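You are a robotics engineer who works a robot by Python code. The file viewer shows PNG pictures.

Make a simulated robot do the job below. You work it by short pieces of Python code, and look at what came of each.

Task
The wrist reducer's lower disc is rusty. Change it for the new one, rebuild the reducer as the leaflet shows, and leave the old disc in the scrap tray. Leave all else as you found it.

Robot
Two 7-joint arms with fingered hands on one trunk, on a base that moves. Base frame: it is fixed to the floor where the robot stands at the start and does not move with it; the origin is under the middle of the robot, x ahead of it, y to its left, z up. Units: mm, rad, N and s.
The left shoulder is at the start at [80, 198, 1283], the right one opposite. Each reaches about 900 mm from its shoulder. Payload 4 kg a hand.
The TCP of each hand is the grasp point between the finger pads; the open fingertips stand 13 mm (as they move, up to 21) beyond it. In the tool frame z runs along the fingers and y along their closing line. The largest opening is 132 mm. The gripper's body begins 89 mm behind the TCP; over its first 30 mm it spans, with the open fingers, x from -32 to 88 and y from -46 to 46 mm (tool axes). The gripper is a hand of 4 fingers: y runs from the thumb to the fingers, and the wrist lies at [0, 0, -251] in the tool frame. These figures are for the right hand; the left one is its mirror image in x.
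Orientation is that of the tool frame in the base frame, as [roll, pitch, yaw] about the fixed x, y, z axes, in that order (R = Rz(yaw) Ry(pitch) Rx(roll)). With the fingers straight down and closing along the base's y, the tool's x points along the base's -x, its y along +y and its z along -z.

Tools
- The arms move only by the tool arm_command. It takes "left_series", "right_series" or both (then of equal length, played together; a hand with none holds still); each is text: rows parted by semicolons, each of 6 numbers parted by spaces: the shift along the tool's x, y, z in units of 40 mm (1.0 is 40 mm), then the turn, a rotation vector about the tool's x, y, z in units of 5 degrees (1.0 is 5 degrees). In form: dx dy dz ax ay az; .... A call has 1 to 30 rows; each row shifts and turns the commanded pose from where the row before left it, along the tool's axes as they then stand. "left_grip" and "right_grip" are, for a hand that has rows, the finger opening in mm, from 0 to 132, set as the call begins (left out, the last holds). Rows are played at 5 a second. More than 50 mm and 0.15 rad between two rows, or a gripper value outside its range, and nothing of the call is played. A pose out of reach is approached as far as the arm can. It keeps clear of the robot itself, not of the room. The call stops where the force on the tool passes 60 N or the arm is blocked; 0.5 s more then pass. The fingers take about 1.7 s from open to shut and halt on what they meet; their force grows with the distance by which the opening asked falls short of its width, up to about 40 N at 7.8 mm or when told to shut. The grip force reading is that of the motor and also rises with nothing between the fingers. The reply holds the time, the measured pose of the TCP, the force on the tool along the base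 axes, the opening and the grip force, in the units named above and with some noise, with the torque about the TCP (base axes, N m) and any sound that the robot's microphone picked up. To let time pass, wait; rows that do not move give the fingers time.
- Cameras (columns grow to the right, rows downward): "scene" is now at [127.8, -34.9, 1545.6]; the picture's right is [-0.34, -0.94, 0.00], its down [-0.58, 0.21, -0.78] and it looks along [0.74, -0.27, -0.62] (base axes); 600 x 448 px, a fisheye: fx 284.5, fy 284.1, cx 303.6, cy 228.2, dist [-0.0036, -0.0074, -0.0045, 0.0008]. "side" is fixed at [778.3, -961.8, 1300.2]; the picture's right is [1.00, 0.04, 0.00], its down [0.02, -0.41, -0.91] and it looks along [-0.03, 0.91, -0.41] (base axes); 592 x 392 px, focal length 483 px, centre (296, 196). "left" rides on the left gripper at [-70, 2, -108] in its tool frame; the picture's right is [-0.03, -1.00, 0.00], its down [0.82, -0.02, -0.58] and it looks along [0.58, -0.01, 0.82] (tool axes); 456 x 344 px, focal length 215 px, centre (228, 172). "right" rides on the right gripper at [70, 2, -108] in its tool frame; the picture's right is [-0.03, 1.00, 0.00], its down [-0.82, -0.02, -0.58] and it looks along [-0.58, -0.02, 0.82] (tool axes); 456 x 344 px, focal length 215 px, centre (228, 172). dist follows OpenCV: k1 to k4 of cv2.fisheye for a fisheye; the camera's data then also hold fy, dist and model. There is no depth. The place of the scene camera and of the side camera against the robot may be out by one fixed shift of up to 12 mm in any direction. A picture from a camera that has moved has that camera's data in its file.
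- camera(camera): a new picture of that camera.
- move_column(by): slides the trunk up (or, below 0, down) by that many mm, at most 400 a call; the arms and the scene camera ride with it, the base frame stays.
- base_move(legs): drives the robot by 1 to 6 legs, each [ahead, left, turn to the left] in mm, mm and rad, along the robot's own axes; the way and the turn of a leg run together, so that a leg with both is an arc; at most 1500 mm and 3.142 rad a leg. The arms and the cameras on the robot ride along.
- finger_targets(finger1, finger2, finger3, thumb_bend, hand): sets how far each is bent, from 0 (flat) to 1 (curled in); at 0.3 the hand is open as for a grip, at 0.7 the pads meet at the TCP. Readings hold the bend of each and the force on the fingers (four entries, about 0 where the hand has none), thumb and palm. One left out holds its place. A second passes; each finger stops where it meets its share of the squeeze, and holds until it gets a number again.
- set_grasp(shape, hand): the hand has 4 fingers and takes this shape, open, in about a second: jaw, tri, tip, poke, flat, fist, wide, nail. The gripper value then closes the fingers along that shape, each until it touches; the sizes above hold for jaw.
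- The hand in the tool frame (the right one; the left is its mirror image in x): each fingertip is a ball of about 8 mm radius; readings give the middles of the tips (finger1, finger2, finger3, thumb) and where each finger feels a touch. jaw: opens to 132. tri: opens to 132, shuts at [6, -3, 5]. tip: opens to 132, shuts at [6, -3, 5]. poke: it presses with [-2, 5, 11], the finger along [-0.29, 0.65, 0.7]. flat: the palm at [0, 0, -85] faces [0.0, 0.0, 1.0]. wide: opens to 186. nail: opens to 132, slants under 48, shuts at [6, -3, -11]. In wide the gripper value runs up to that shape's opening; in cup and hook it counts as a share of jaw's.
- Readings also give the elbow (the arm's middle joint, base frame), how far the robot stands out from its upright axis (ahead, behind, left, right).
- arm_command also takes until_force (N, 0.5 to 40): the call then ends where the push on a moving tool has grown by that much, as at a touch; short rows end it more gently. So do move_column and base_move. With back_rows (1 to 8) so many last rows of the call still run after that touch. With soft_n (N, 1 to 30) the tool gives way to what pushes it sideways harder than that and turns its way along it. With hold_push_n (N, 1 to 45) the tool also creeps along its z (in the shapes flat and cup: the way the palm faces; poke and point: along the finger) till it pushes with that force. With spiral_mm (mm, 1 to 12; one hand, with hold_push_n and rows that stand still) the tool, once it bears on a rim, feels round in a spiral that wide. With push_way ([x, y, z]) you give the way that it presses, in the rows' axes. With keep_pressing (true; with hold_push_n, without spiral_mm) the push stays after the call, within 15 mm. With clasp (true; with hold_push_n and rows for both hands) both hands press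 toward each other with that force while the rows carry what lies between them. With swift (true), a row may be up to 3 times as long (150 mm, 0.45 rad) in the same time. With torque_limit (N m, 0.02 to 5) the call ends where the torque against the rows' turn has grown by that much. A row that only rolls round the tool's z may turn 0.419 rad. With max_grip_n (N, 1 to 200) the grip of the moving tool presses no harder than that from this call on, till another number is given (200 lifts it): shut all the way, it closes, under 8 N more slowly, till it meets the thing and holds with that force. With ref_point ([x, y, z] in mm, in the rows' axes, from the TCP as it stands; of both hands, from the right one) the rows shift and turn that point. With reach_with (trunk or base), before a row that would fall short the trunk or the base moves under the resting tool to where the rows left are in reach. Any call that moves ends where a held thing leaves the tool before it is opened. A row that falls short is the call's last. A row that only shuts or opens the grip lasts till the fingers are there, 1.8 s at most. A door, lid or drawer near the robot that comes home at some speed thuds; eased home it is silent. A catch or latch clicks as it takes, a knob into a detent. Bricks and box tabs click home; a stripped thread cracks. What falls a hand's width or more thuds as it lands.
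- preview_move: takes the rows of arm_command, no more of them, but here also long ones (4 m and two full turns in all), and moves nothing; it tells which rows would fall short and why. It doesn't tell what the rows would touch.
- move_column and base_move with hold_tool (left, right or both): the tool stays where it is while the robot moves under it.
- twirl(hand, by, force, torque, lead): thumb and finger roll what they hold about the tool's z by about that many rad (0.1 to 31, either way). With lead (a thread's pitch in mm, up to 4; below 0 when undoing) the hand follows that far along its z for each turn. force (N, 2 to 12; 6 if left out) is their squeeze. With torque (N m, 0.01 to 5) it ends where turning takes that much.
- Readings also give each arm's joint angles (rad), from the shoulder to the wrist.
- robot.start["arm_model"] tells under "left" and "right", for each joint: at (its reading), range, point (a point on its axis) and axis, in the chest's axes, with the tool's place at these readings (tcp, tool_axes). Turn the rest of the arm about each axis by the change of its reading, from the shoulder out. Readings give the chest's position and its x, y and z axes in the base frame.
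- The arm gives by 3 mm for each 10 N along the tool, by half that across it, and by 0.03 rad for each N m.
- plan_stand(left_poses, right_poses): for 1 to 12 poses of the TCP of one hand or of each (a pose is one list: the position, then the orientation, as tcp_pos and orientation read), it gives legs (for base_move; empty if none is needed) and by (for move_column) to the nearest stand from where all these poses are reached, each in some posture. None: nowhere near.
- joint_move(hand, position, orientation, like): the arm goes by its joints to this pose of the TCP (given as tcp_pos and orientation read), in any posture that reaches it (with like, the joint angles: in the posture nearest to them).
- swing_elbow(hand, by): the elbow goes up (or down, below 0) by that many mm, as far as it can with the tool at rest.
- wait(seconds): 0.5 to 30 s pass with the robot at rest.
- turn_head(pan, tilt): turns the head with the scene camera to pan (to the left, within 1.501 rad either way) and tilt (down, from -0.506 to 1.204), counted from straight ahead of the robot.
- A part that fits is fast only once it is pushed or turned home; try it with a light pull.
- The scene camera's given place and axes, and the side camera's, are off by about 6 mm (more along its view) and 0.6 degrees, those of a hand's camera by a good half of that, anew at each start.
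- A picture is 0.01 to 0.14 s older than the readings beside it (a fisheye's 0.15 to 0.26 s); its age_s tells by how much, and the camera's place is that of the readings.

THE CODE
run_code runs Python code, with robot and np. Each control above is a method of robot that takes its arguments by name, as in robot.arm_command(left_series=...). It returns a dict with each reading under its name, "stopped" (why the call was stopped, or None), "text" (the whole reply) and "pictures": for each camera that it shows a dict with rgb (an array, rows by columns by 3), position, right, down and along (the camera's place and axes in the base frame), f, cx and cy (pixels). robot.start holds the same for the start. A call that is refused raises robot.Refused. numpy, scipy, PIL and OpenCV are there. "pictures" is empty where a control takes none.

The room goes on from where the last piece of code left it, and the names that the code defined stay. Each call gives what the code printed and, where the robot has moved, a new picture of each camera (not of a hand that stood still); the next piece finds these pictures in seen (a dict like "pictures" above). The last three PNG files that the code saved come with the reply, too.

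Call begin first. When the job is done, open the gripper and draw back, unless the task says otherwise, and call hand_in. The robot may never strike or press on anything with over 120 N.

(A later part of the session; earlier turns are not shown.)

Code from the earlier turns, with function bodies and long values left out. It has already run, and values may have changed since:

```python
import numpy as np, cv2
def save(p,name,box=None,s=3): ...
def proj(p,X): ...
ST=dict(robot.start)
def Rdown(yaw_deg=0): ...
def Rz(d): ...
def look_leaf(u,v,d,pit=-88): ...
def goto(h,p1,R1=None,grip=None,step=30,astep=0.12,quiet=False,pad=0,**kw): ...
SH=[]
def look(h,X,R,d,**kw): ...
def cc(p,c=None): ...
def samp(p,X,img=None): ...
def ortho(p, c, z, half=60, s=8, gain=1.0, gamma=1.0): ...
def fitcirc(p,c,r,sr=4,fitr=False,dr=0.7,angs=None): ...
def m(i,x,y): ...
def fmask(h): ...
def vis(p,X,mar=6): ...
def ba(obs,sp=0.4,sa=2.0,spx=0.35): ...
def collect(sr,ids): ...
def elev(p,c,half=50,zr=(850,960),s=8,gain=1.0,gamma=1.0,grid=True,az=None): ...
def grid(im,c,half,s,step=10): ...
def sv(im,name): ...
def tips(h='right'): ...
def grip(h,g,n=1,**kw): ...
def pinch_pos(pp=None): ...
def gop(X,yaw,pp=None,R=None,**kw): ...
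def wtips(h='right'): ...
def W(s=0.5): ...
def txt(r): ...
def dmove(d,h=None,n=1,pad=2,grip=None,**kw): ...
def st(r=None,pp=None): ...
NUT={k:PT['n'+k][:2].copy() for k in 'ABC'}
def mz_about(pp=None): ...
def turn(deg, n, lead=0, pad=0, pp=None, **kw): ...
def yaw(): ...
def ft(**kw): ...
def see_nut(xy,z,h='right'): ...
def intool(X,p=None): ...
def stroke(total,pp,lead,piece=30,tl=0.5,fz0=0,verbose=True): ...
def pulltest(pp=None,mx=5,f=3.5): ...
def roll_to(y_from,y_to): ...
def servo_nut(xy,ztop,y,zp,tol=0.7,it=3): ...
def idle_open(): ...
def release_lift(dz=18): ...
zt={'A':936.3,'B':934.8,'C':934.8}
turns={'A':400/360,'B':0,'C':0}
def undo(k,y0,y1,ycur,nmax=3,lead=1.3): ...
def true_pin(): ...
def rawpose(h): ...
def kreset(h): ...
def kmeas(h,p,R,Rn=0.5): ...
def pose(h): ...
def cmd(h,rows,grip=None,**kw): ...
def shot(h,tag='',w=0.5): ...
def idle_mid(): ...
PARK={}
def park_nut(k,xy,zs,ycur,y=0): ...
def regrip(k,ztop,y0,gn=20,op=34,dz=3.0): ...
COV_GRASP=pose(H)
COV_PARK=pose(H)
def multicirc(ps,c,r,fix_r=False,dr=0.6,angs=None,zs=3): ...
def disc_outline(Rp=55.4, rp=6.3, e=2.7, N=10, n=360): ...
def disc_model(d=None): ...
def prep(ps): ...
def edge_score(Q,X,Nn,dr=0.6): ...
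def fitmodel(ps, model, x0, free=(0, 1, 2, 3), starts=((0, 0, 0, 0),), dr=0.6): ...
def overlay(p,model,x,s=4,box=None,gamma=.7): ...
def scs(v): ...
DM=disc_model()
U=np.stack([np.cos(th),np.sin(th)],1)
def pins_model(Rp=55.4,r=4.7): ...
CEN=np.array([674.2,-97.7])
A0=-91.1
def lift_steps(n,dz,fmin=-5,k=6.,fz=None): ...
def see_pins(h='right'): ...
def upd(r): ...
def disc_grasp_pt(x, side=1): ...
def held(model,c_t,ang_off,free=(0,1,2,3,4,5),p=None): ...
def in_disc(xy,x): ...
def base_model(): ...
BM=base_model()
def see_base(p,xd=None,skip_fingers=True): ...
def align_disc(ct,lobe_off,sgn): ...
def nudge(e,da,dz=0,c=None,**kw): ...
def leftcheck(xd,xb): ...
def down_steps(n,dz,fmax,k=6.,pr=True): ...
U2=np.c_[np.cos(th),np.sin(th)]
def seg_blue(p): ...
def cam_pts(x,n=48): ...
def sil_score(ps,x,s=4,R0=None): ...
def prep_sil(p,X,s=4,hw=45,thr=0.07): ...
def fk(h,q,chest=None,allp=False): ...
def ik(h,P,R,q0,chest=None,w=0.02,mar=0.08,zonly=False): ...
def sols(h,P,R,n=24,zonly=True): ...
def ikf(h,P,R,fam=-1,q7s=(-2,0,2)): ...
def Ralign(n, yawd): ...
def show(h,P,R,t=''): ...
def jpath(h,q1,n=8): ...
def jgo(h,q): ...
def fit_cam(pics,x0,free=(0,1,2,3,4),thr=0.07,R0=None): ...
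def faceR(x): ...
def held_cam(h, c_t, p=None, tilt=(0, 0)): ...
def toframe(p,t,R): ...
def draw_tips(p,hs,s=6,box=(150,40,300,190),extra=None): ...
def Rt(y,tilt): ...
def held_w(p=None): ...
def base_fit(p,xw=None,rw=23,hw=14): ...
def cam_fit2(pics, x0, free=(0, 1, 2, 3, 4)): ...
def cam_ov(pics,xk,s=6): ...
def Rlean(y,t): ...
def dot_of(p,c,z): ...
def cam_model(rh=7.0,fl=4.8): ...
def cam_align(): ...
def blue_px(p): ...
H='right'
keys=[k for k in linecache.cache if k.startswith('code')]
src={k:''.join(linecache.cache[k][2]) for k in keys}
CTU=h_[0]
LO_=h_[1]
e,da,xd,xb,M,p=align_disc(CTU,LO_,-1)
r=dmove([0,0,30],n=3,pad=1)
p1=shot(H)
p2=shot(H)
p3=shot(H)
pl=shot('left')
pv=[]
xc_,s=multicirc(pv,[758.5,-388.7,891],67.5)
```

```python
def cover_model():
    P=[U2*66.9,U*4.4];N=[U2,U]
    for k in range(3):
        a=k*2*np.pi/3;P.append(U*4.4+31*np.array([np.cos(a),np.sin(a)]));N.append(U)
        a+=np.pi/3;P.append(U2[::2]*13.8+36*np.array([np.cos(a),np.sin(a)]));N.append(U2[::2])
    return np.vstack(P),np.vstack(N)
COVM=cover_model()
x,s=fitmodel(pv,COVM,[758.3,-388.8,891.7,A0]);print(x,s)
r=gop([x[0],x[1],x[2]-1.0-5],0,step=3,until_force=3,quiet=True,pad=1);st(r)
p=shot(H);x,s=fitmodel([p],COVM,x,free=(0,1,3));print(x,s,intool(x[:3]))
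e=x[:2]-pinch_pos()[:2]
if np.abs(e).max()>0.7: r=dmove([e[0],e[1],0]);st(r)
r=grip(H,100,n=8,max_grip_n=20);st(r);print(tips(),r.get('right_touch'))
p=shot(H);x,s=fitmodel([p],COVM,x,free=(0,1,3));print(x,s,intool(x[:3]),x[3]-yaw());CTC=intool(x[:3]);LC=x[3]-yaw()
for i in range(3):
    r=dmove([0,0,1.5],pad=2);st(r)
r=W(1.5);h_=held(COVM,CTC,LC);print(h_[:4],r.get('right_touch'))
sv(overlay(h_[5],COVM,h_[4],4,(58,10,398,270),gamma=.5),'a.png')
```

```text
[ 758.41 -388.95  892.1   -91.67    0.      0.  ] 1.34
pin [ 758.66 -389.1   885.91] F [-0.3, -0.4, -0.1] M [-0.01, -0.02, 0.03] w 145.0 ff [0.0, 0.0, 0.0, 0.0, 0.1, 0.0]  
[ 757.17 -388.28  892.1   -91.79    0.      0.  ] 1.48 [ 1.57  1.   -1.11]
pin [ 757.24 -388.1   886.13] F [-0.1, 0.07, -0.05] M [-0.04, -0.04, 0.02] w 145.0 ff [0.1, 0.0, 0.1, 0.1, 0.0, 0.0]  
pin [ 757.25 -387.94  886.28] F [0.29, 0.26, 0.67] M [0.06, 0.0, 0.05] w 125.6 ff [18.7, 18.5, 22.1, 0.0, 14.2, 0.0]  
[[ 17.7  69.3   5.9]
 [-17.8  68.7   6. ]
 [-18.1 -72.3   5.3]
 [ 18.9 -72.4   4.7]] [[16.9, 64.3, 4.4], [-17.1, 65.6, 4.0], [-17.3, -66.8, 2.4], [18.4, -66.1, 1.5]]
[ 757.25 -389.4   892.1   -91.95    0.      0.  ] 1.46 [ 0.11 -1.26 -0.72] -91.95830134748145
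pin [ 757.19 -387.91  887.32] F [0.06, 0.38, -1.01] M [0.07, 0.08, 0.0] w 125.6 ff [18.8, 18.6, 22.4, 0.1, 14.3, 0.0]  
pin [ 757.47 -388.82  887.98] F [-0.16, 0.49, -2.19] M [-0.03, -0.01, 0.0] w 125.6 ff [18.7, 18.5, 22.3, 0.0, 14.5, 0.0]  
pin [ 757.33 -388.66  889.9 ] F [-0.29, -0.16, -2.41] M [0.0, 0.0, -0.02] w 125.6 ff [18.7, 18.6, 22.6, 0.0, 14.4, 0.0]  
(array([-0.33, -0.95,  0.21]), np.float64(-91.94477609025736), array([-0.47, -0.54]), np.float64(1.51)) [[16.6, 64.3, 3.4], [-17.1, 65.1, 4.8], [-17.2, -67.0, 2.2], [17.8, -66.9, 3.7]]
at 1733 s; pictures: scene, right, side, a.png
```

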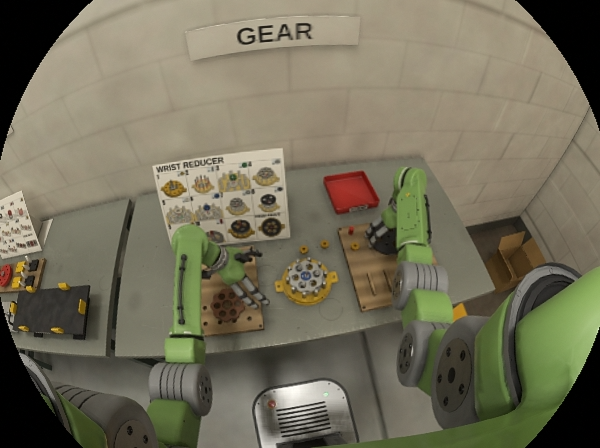

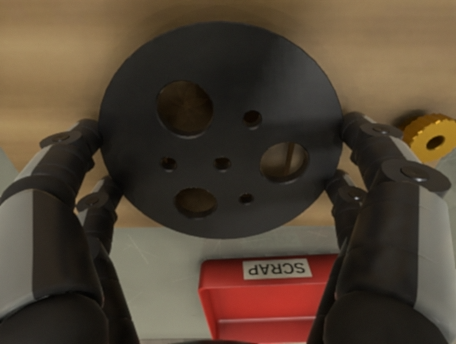

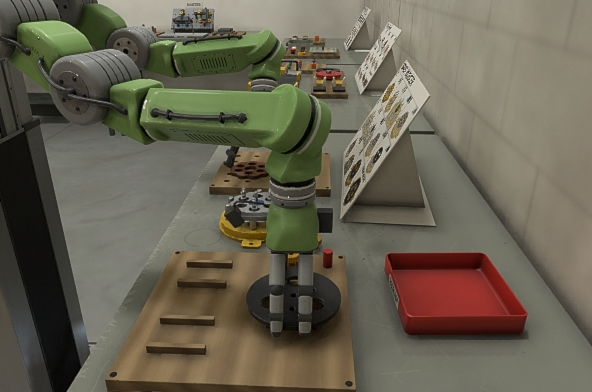

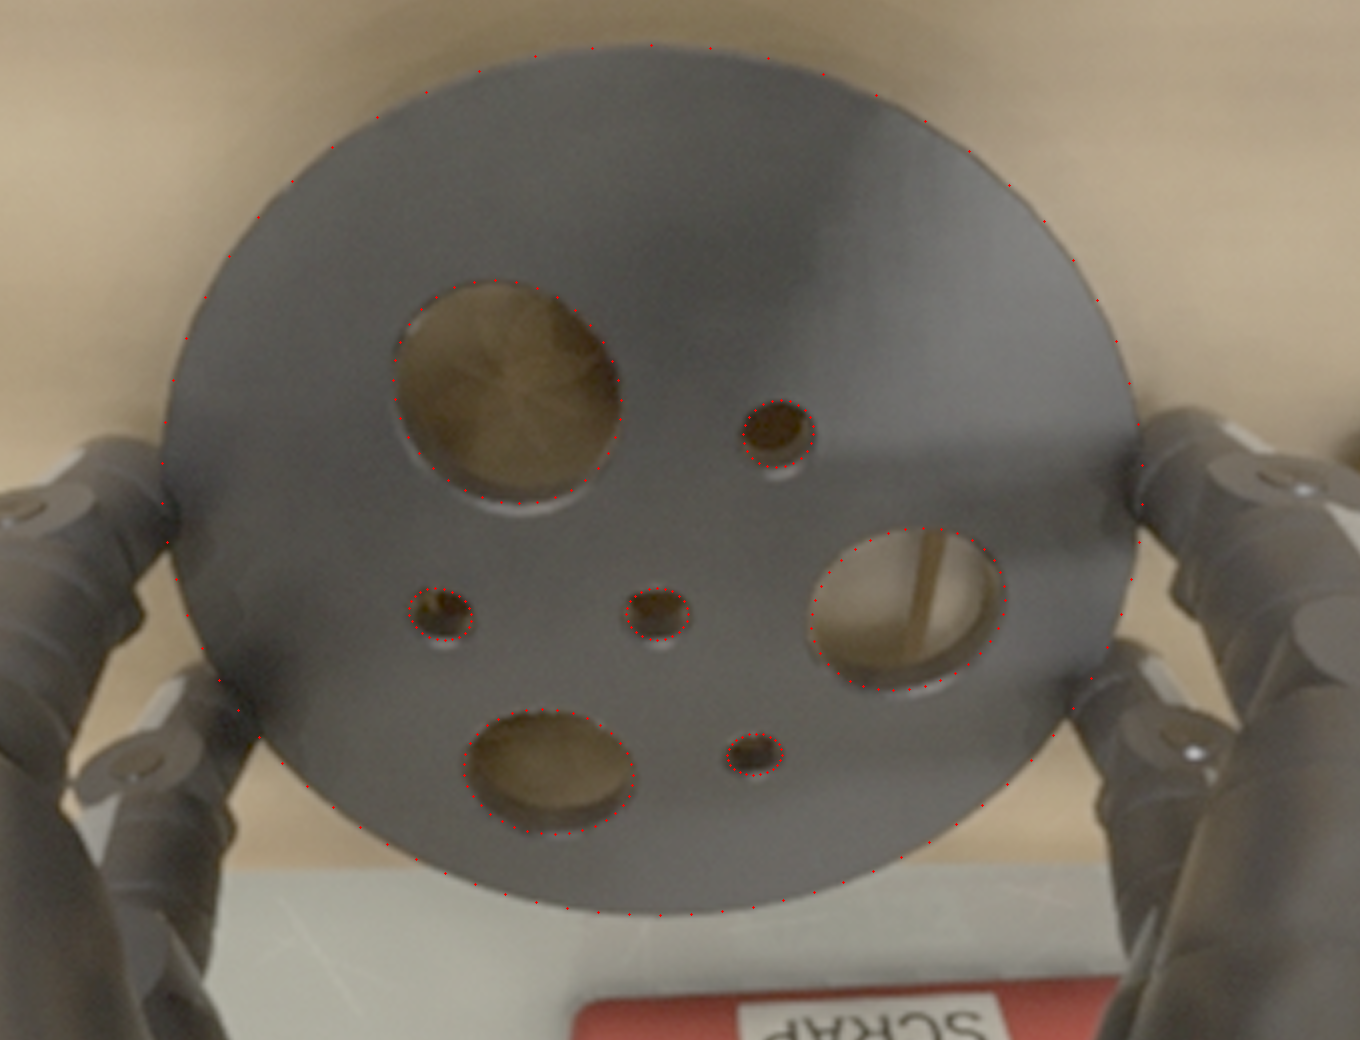

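```python
CTC=np.array([-0.1,-1.1,-0.2]);LC=-91.95;ycv=-91.05-LC
r=dmove([0,0,20],n=5,pad=0);r=gop([758,-389,958],ycv,pp=CTC,quiet=True,step=15)
r=gop([720,-97.6,958],ycv,pp=CTC,quiet=True,step=20);r=gop([720,-97.6,941],ycv,pp=CTC,quiet=True,step=8,pad=2,until_force=4);st(r)
def cover_align():
    p=shot(H);h_=held(COVM,CTC,LC,p=p);xd=h_[4]
    q=cc(p);X=np.r_[CEN,905.2]+BM[0]@Rz(A0).T;o=q['position'];ok=np.ones(len(X),bool)
    for z in (xd[2],xd[2]-6.5):
        t=(z-o[2])/(X[:,2]-o[2]);Y=o+(X-o)*t[:,None];v=(Y[:,:2]-xd[:2])@Rz(xd[3])[:2,:2];ins=np.linalg.norm(v,axis=1)<68
        for k in range(3):
            a=np.pi/3+k*2*np.pi/3;ins&=np.linalg.norm(v-36*np.array([np.cos(a),np.sin(a)]),axis=1)>12.8
        ok&=~(ins&(t<1))
    uv=proj(q,X);ok&=(uv[:,1]>2)
    M=(BM[0][ok],BM[1][ok]);print('cover',xd,h_[3],len(M[0]))
    if ok.sum()<20: return None,None,xd,None,M,p
    xb,s=fitmodel([p],M,[*CEN,905.2,A0],free=(0,1,3) if ok.sum()>70 else (0,1),starts=((0,0,0,0),(1,0,0,0),(-1,0,0,0),(0,1,0,0),(0,-1,0,0)))
    print('base',xb[:4],s,'err',xb[:2]-xd[:2],xb[3]-xd[3]);return xb[:2]-xd[:2],xb[3]-xd[3],xd,xb,M,p
e,da,xd,xb,M,p=cover_align()
sv(overlay(p,M,xb,4,(58,0,398,240),gamma=.6),'a.png')
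r=gop([695,-97.6,941],ycv,pp=CTC,quiet=True,step=8,pad=2,until_force=4);e,da,xd,xb2,M,p=cover_align()
r=gop([*(xb[:2]),938],ycv,pp=CTC,quiet=True,step=8,pad=2,until_force=4);st(r);e,da,xd,xb3,M,p=cover_align()
save(p,'b.png',(58,0,398,270),4)
pl=shot('left');sv(elev(pl,CEN,80,(880,960),s=8,gamma=.6),'c.png')
```

```text
pin [720.16 -96.94 935.76] F [0.44, -0.12, -2.5] M [-0.01, -0.01, -0.02] w 125.6 ff [18.2, 19.5, 24.0, 0.0, 13.8, 0.0]  
cover [720.47 -98.   940.34 -91.5   -0.78  -0.58] 1.67 37
base [673.86 -97.64 905.2  -91.1 ] 2.43 err [-46.61   0.36] 0.40310698220905294
cover [695.3  -97.82 940.45 -90.87  -0.18  -0.61] 1.7 78
base [673.04 -98.07 905.2  -91.38] 1.97 err [-22.26  -0.24] -0.5153607154458655
pin [674.15 -96.32 932.74] F [-0.19, -0.02, -2.79] M [-0.01, 0.04, 0.05] w 125.7 ff [18.0, 19.6, 24.4, 0.1, 13.5, 0.0]  
cover [674.38 -97.37 937.46 -91.37  -0.36  -0.61] 1.57 35
base [674.36 -97.08 905.2  -91.1 ] 1.03 err [-0.02  0.28] 0.2717226402646986
at 1746 s; pictures: scene, right, side, a.png, b.png, c.png
```

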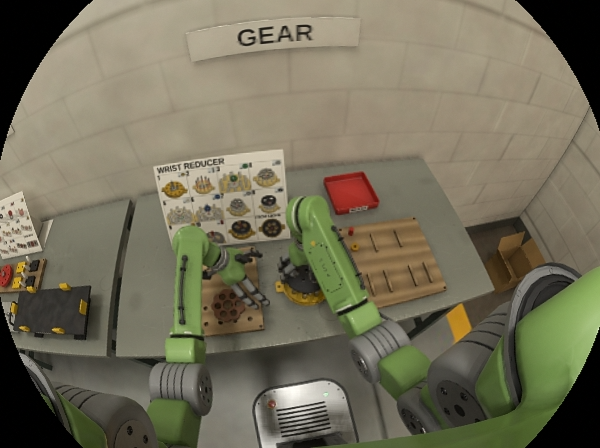

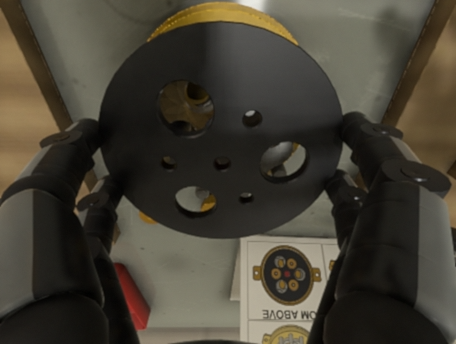

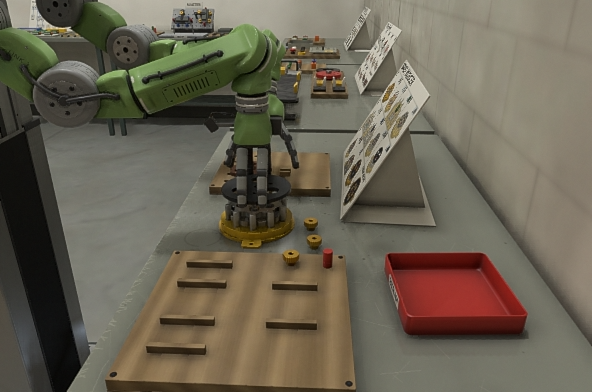

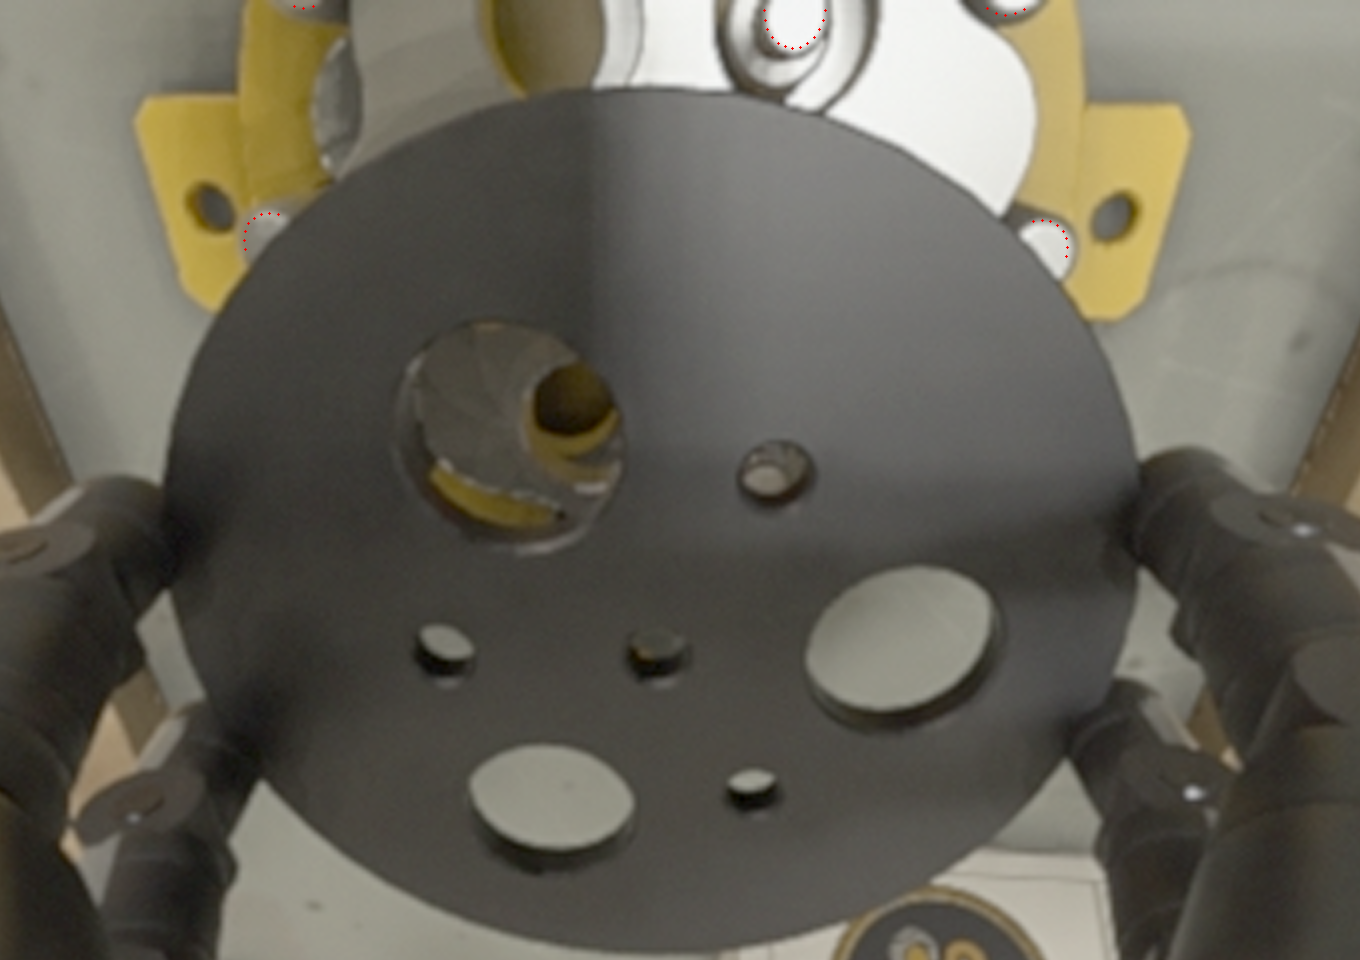

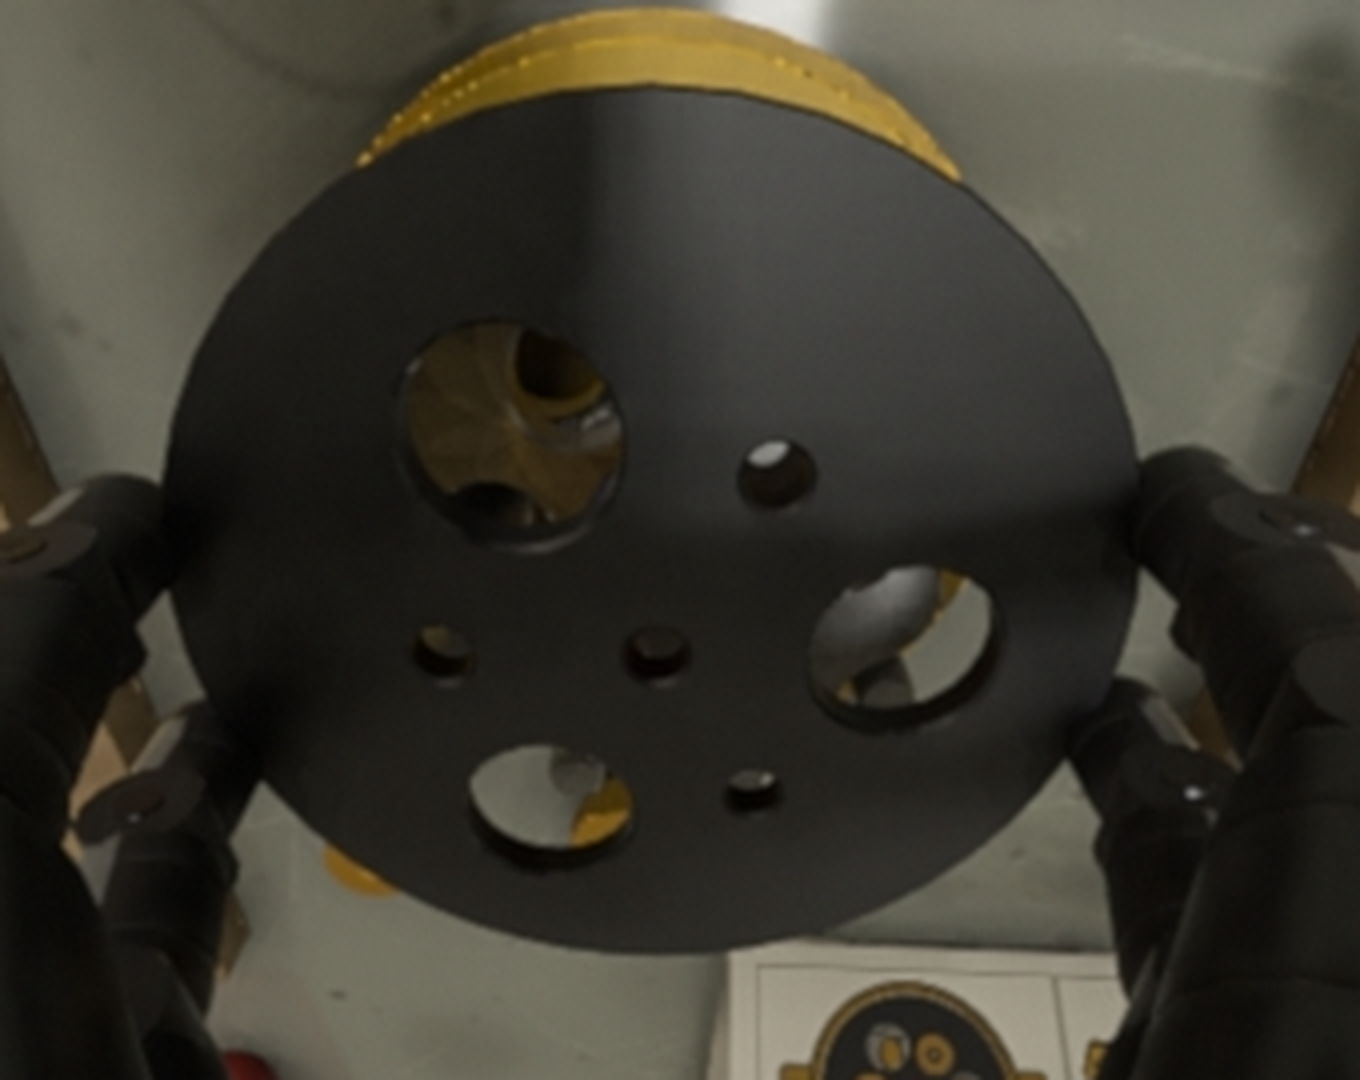

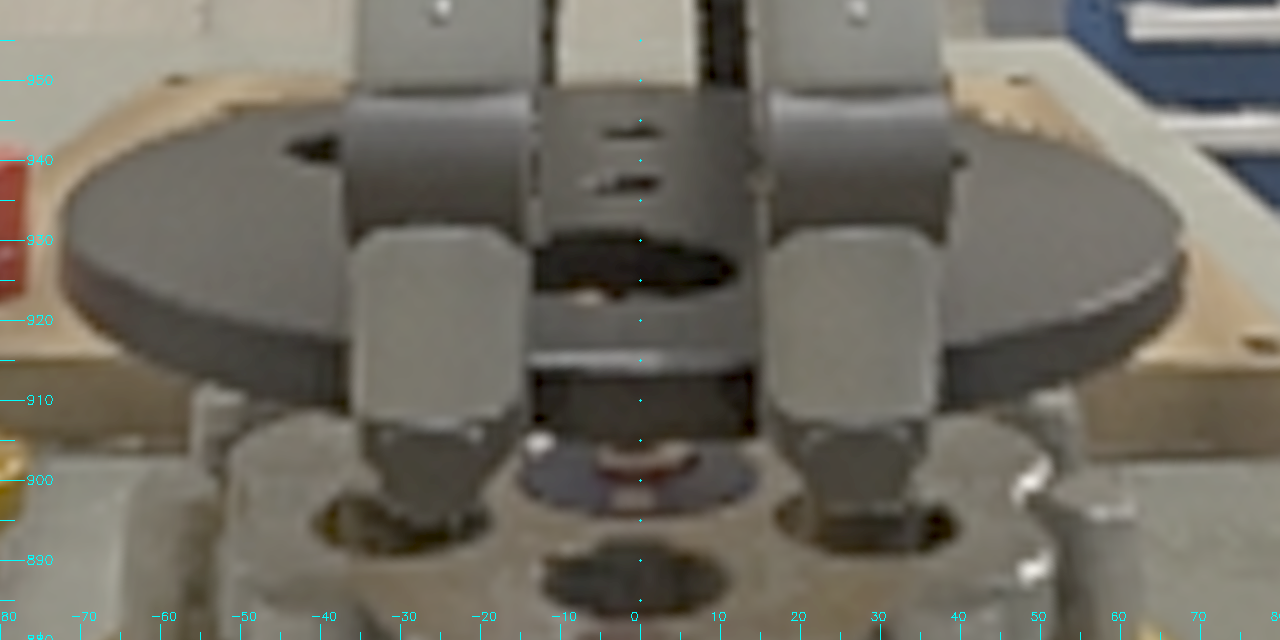

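```python
r=nudge(np.array([-0.8,-0.1]),0.2,-1,c=xd);st(r)
r=down_steps(14,0.8,-0.8,k=5.)
e,da,xd,xb3,M,p=cover_align()
save(p,'b.png',(58,0,398,270),4)
```

```text
pin [673.63 -96.29 931.83] F [0.47, 0.27, -2.63] M [0.02, 0.01, -0.02] w 125.7 ff [17.8, 19.5, 24.5, 0.0, 13.0, 0.0]  
pin [673.69 -96.14 930.91] F [-0.32, 0.3, -2.55] M [0.0, 0.02, -0.01] w 125.6 ff [18.0, 19.6, 24.6, 0.0, 12.7, 0.0]  
pin [673.77 -95.95 930.09] F [0.22, -0.08, -2.02] M [0.0, 0.02, 0.0] w 125.6 ff [17.8, 19.3, 24.4, 0.0, 12.1, 0.0]  
pin [673.66 -95.8  929.46] F [-0.22, 0.05, -2.69] M [0.01, -0.02, 0.0] w 125.6 ff [17.8, 19.3, 24.4, 0.1, 12.1, 0.0]  
pin [673.74 -96.09 928.5 ] F [0.64, -0.17, -2.81] M [0.03, -0.01, -0.01] w 125.6 ff [17.7, 19.6, 24.6, 0.0, 12.3, 0.0]  
pin [673.85 -96.26 927.63] F [0.21, 0.29, -2.34] M [-0.04, -0.01, 0.01] w 125.6 ff [17.5, 20.1, 25.0, 0.0, 12.8, 0.0]  
pin [673.89 -96.38 927.01] F [-0.06, 0.17, -1.99] M [0.01, 0.02, 0.0] w 125.6 ff [17.6, 20.1, 25.0, 0.0, 12.8, 0.0]  
pin [673.93 -96.44 926.42] F [-0.76, -0.19, -1.98] M [0.02, 0.03, 0.01] w 125.6 ff [17.3, 19.7, 25.0, 0.1, 12.9, 0.0]  
pin [673.94 -96.25 925.66] F [-0.16, -0.5, -2.49] M [-0.02, 0.02, -0.04] w 125.6 ff [17.5, 19.8, 25.0, 0.1, 13.0, 0.0]  
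pin [674.   -96.1  924.96] F [-2.1, -0.83, -2.39] M [0.03, 0.02, 0.01] w 125.6 ff [17.5, 19.6, 24.8, 0.0, 13.1, 0.0]  
pin [673.72 -96.33 924.21] F [-1.45, -0.97, -1.63] M [0.0, 0.01, -0.02] w 125.6 ff [17.5, 19.8, 25.0, 0.0, 13.1, 0.0]  
pin [673.13 -96.5  923.7 ] F [-0.03, 0.05, -2.38] M [0.0, -0.02, -0.03] w 125.6 ff [17.6, 20.0, 25.0, 0.0, 12.7, 0.0]  
pin [672.98 -96.3  922.82] F [0.08, 0.23, -2.27] M [0.03, 0.01, -0.01] w 125.6 ff [17.4, 20.1, 25.1, 0.0, 12.4, 0.0]  
pin [672.7  -96.41 921.96] F [0.46, 0.22, -2.68] M [-0.02, -0.01, 0.01] w 125.7 ff [17.1, 20.0, 25.0, 0.0, 12.0, 0.1]  
pin [673.14 -96.43 920.93] F [0.06, 0.21, -2.6] M [0.01, -0.02, 0.01] w 125.7 ff [17.2, 19.9, 25.1, 0.1, 12.0, 0.0]  
cover [673.32 -97.17 925.66 -91.13  -0.55  -0.79] 1.67 123
base [674.15 -98.06 905.2  -91.25] 2.06 err [ 0.83 -0.89] -0.11959428301963726
at 1757 s; pictures: scene, right, side, b.png
```

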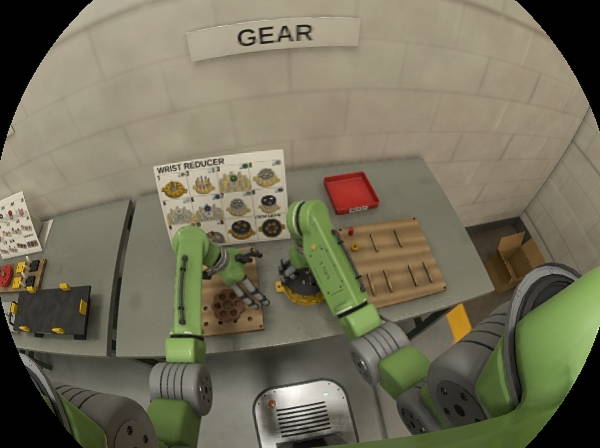

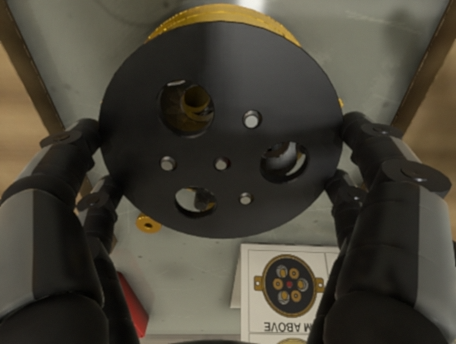

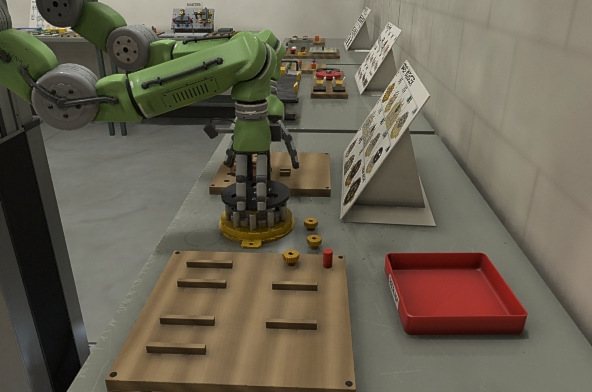

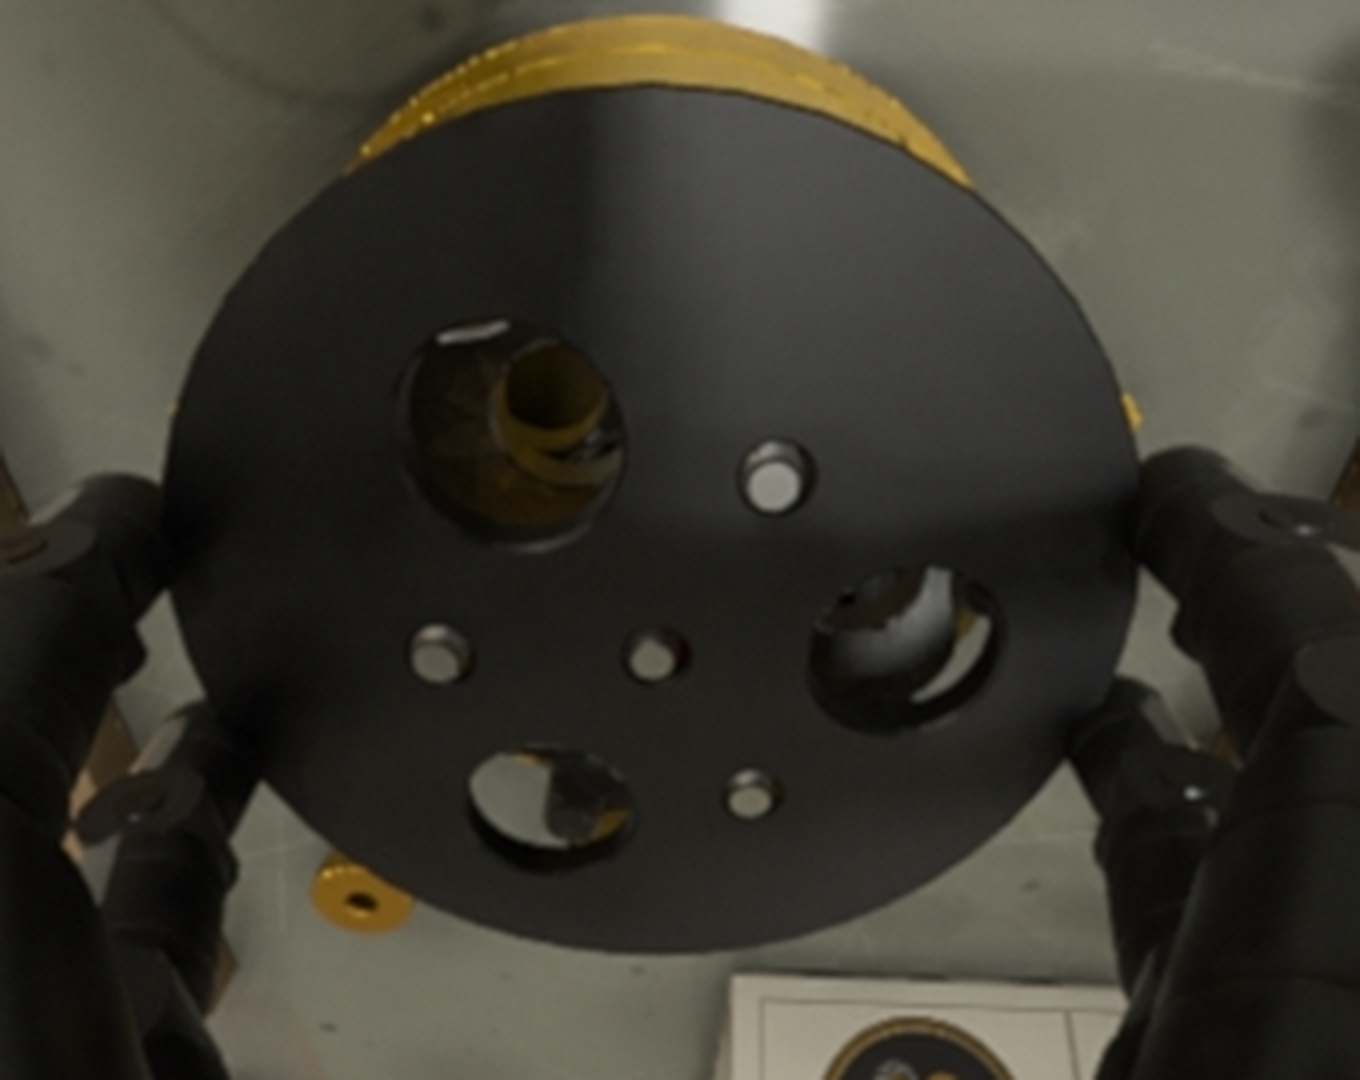

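```python
r=down_steps(15,1.0,1.5,k=5.)
assert ST['right_mean force'][2]>1.5
e,da,xd,xb3,M,p=cover_align();assert xd[2]<916.5
r=dmove([0,0,0.6]);st(r)
r=grip(H,148,n=8);st(r);assert max(ST['right_finger forces'])<0.6
r=dmove([0,0,40],n=5,pad=1,until_force=5);st(r)
p1=shot(H);gop([700,-97,950],0,quiet=True,pad=1);p2=shot(H);gop([645,-97,950],0,quiet=True,pad=1);p3=shot(H)
print('cover',fitmodel([p1,p2,p3],COVM,[*CEN,914.7,A0],free=(0,1,2,3,4,5)))
for k in 'ABC': print(k,multicirc([p1,p2,p3],[*NUT[k],927],3.25,dr=.5,zs=1.5))
sv(ortho(p1,CEN,914.7,half=80,s=5,gamma=.6),'a.png')
pl=shot('left');sv(np.vstack([elev(q,CEN,80,(860,945),s=6,gamma=.7) for q in (SH[181],pl)]),'b.png')
```

```text
pin [673.18 -96.46 919.66] F [0.1, -0.13, -2.56] M [0.03, -0.02, -0.04] w 125.7 ff [17.0, 19.9, 25.1, 0.0, 12.0, 0.0]  
pin [673.06 -96.39 918.65] F [-0.56, -0.4, -2.44] M [0.01, 0.0, -0.02] w 125.7 ff [17.1, 20.0, 25.0, 0.0, 12.0, 0.0]  
pin [672.99 -96.29 917.74] F [0.08, 0.21, -2.99] M [0.01, -0.01, 0.02] w 125.7 ff [17.1, 19.9, 25.0, 0.0, 12.0, 0.1]  
pin [673.01 -96.3  916.72] F [-0.23, -0.2, -2.44] M [0.03, 0.02, -0.01] w 125.7 ff [17.1, 19.8, 25.1, 0.0, 12.1, 0.0]  
pin [673.06 -96.41 915.91] F [-0.25, 0.22, -2.88] M [-0.01, -0.03, 0.01] w 125.7 ff [17.1, 19.9, 24.9, 0.1, 11.9, 0.0]  
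pin [673.12 -96.45 915.14] F [-0.27, 0.02, -2.51] M [0.0, 0.01, 0.01] w 125.7 ff [17.1, 19.9, 25.0, 0.0, 12.0, 0.1]  
pin [673.14 -96.58 914.23] F [0.38, 0.4, -2.53] M [0.01, 0.0, 0.01] w 125.6 ff [17.3, 20.0, 24.9, 0.1, 12.0, 0.0]  
pin [673.24 -96.44 913.22] F [0.49, -0.34, -2.79] M [0.03, -0.01, 0.01] w 125.7 ff [17.1, 19.9, 24.9, 0.0, 12.1, 0.0]  
pin [673.23 -96.39 912.23] F [-0.15, -0.44, -3.17] M [0.0, 0.0, 0.02] w 125.3 ff [16.5, 20.4, 25.1, 0.1, 11.8, 0.0]  
pin [673.26 -96.27 911.15] F [-0.2, 0.3, -2.16] M [0.02, -0.04, -0.01] w 125.2 ff [16.5, 20.4, 25.0, 0.0, 11.8, 0.0]  
pin [673.45 -96.14 910.19] F [0.26, 0.25, -0.13] M [0.04, 0.07, 0.0] w 125.2 ff [16.2, 20.5, 24.9, 0.0, 11.5, 0.0]  
pin [673.61 -96.37 909.66] F [0.23, -0.59, 1.97] M [0.09, 0.04, 0.01] w 125.2 ff [15.7, 20.2, 25.0, 0.0, 11.7, 0.0]  
cover [673.77 -97.34 915.21 -91.24  -0.77   0.02] 1.57 98
base [673.74 -97.45 905.2  -91.15] 1.94 err [-0.04 -0.12] 0.09514496749903856
pin [673.72 -96.73 910.67] F [0.2, -0.78, 1.48] M [0.07, 0.04, -0.01] w 125.2 ff [15.8, 20.2, 25.1, 0.0, 11.7, 0.0]  
pin [673.75 -96.64 910.65] F [0.1, -0.2, -0.02] M [0.04, -0.01, -0.01] w 147.7 ff [0.0, 0.0, 0.0, 0.0, 0.0, 0.0]  
pin [673.74 -96.2  950.39] F [0.9, -0.7, -1.4] M [-0.03, -0.01, 0.01] w 147.7 ff [0.0, 0.0, 0.0, 0.0, 0.0, 0.0]  
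cover (array([673.64, -97.76, 916.38, -91.41,  -0.64,   0.21]), np.float64(1.5))
A (array([ 671.62, -127.74,  928.24,    4.54]), np.float64(1.79))
B (array([647.04, -82.38, 930.11,   3.09]), np.float64(2.3))
C (array([699.28, -83.42, 930.21,   3.25]), np.float64(1.62))
at 1778 s; pictures: scene, right, side, a.png, b.png
```

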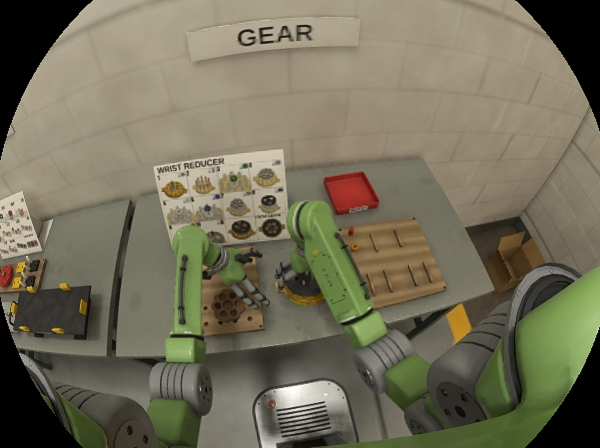

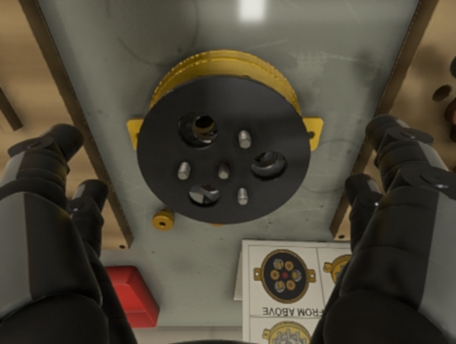

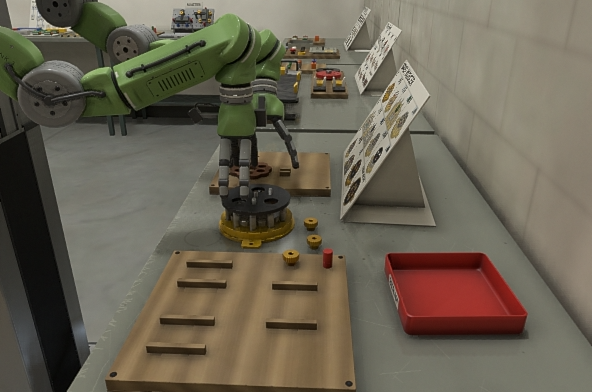

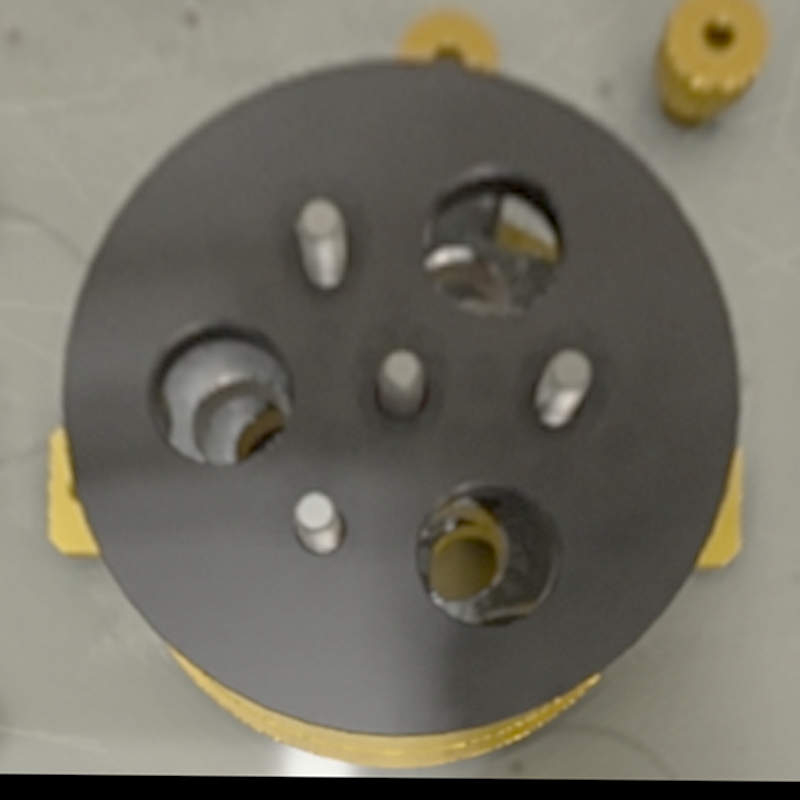

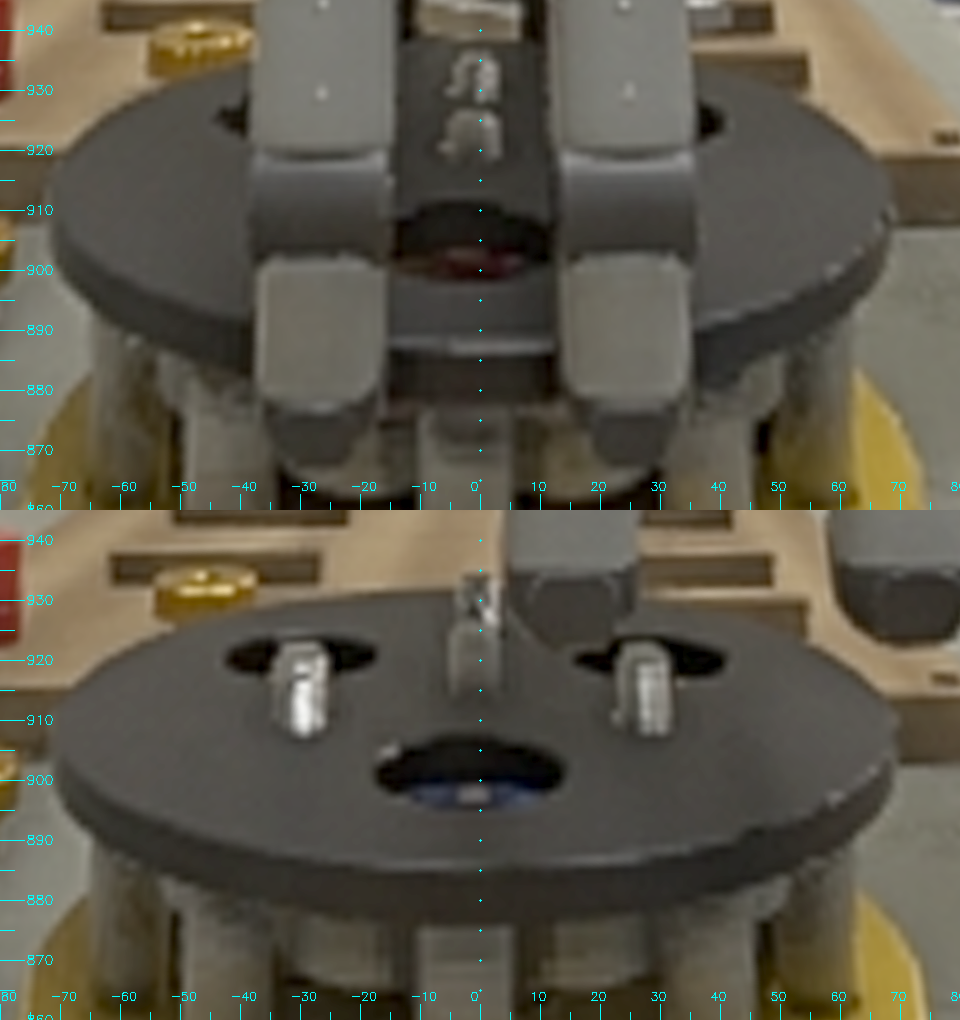

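```python
for k in keys:
    n=int(k[4:])
    if 36<=n<=53: 
        s=src[k];s='\n'.join(l for l in s.split('\n') if not l.startswith(' ') and not l.startswith('def '))
        print('#####',k);print(s[:800])
print(PARK,zt,turns)
print([ (k,l) for k in keys for l in src[k].split('\n') if 'set_grasp' in l][:12])
```

```text
##### code36
r=grip(H,38,n=6);st(r)
gop([*NUT['A'],948],-95);gop([*NUT['A'],948],-130,pad=1)
c2,c,p=see_nut(NUT['A'],935.3);print(c2,c,pinch_pos())
r=gop([c2[0],c2[1],931.5],-130,step=4,until_force=4);st(r)
r=grip(H,0,n=7,max_grip_n=18);st(r)
r=ft(finger2=0.2,finger3=0.2);st(r);r=W(1);st(r);print(tips(),r.get('right_touch'))

##### code37
r=W(1);print(tips(),ST['right_bend'])
r=ft(finger2=0.2,finger3=0.2);print(tips(),ST['right_bend']);st(r);r=W(1);print(tips(),ST['right_bend']);st(r)
pr=shot('right');pl=shot('left');sv(elev(pl,NUT['A'],100,(890,1020),s=6),'b.png')
##### code38
c2,c,p=see_nut(NUT['A'],935.3);print(c2,c,intool(c2),intool(c))
sv(grid(ortho(p,NUT['A'],935.3,40,10),0,40,10),'a.png')
##### code39
pp=np.array([14.6,0.4,5])
r,lg=stroke(320,pp,1.5)
c2,c,p=see_nut(NUT['A'],937);print(c2,c,intool(c2),intool(c))
pl=shot('left');sv(elev(pl,NUT['A'],60,(890,990)),'b.png')
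##### code40
print(pulltest())
release_lift()
pl=shot('left');sv(elev(pl,NUT['A'],60,(890,990)),'b.png')
##### code41
YAW=[190.]
zt={'A':936.3,'B':934.8,'C':934.8};turns={'A':400/360,'B':0,'C':0}
print(undo('A',-130,190,190,2),turns,zt)
roll_to(190,90)
pl=shot('left');sv(elev(pl,NUT['A'],60,(890,990)),'b.png')
##### code42
roll_to(90,-130)
gop([*NUT['A'],958],-130,pad=3)
t0=true_pin();r0=pinch_pos();cum=np.zeros(3)
for d in [(1,0,0),(1,0,0),(1,0,0),(-1,0,0),(-1,0,0),(-1,0,0),(0,1,0),(0,1,0),(0,1,0),(0,-1,0),(0,-1,0),(0,-1,0),(0,0,-2),(0,0,-2),(0,0,2),(0,0,2)]:
##### code43
base=None
for p in SH[-17:]:
##### code44
MOUNT={}
for h in('left','right'):
KF={h:dict(p=rawpose(h)[0],R=rawpose(h)[1],P=0.5,Pa=0.5,last=None,lastc=None) for h in('left','right')}
for d in [(1,0,0),(1,0,0),(0,1,0),(0,1,0),(-2,0,0),(0,-2,0)]:

##### code45
MOUNT['left']=(np.array([-69.9,1.8,-108.2]),MOUNT['left'][1])
zt['A']=938.6
res=undo('A',-130,190,-130,4,lead=1.25);print(res,turns,zt)
pr=shot('right');pl=shot('left');sv(elev(pl,NUT['A'],60,(890,990)),'b.png');st()
##### code46
PARK={}
park_nut('A',[750,-268],871,190)
##### code47
gop([*NUT['C'],960],-30,quiet=True)
res=undo('C',-30,195,-30,4,lead=1.25);print(res,turns,zt)
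pr=shot('right');pl=shot('left');sv(elev(pl,NUT['C'],60,(890,990)),'b.png');st()
##### code48
res=undo('C',-30,195,195,5,lead=1.25);print(res,turns,zt)
pr=shot('right');pl=shot('left');sv(elev(pl,NUT['C'],60,(890,990)),'b.png');st()

##### code49
park_nut('C',[788,-180],853,195)
##### code50
gop([*NUT['B'],960],0,quiet=True)
roll_to(0,-120);gop([*NUT['B'],952],-132);print(ST['right_joint angles'],ST.get("right joints allow a turn about the tool's z of"))
pp=regrip('B',934.8,-132)
pr=shot('right');save(pr,'a.png',(128,20,328,200),4)
##### code51
idle_open();st()
r,lg=stroke(320,pp,1.25,piece=40,verbose=False);print(lg.round(2).T,r['stopped'])
assert not r['stopped'] and len(lg)==8
zt['B']+=1.25*320/360;turns['B']+=320/360
assert pulltest();release_lift()
res=undo('B',-132,188,188,5,lead=1.25);print(res,turns,zt)
pr=shot('right');pl=shot('left');sv(elev(pl,NUT['B'],60,(890,990)),'b.png');st()
##### code52
park_nut('B',[783,-112],851,188)
upd(robot.set_grasp(shape='wide',hand='right'))
goto(H,[660,-97.6,985],Rdown(0),quiet=True);p1=shot(H)
goto(H,[674,-110,965],Rdown(-90),quiet=True);p2=shot(H)
sv(np.hstack([grid(ortho(p,CEN,914.7,70,5,gamma=.7),0,70,5) for p in(p1,p2)]),'b.png')
for p in (p1,p2):
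print(tips())
##### code53
for g in (160,146,135):
goto(H,[670,-370,1010],Ry(12)@Rdown(0),grip=186,quiet=True);p1=shot(H)
sv(grid(ortho(p1,[690,-370],879,160,4,gamma=.8),0,160,4,20),'a.png')
goto(H,[640,-250,935],Rdown(-90),quiet=True);p2=shot(H);save(p2,'b.png',(100,60,356,240),5)
{'A': (array([ 749.85, -270.52]), 871, np.float64(886.2820088443589)), 'C': (array([ 789.72, -181.1 ]), 853, np.float64(866.5460753118206)), 'B': (array([ 783.19, -111.85]), 851, np.float64(865.9100796792815))} {'A': 940.8222222222222, 'B': 940.3555555555554, 'C': 940.26875} {'A': 4.666666666666666, 'B': 4.444444444444445, 'C': 4.375}
[('code5', "upd(robot.set_grasp(shape='wide',hand='left'))"), ('code7', "upd(robot.set_grasp(shape='jaw',hand='left'))"), ('code21', "    upd(robot.set_grasp(shape=sh,hand='right'))"), ('code22', "upd(robot.set_grasp(shape='tip',hand='right'))"), ('code52', "upd(robot.set_grasp(shape='wide',hand='right'))"), ('code57', "upd(robot.set_grasp(shape='jaw',hand='right'))"), ('code65', "upd(robot.set_grasp(shape='tip',hand='right'))"), ('code72', "upd(robot.set_grasp(shape='jaw',hand='right'))")]
at 1778 s; pictures: none, as the robot has not moved
```

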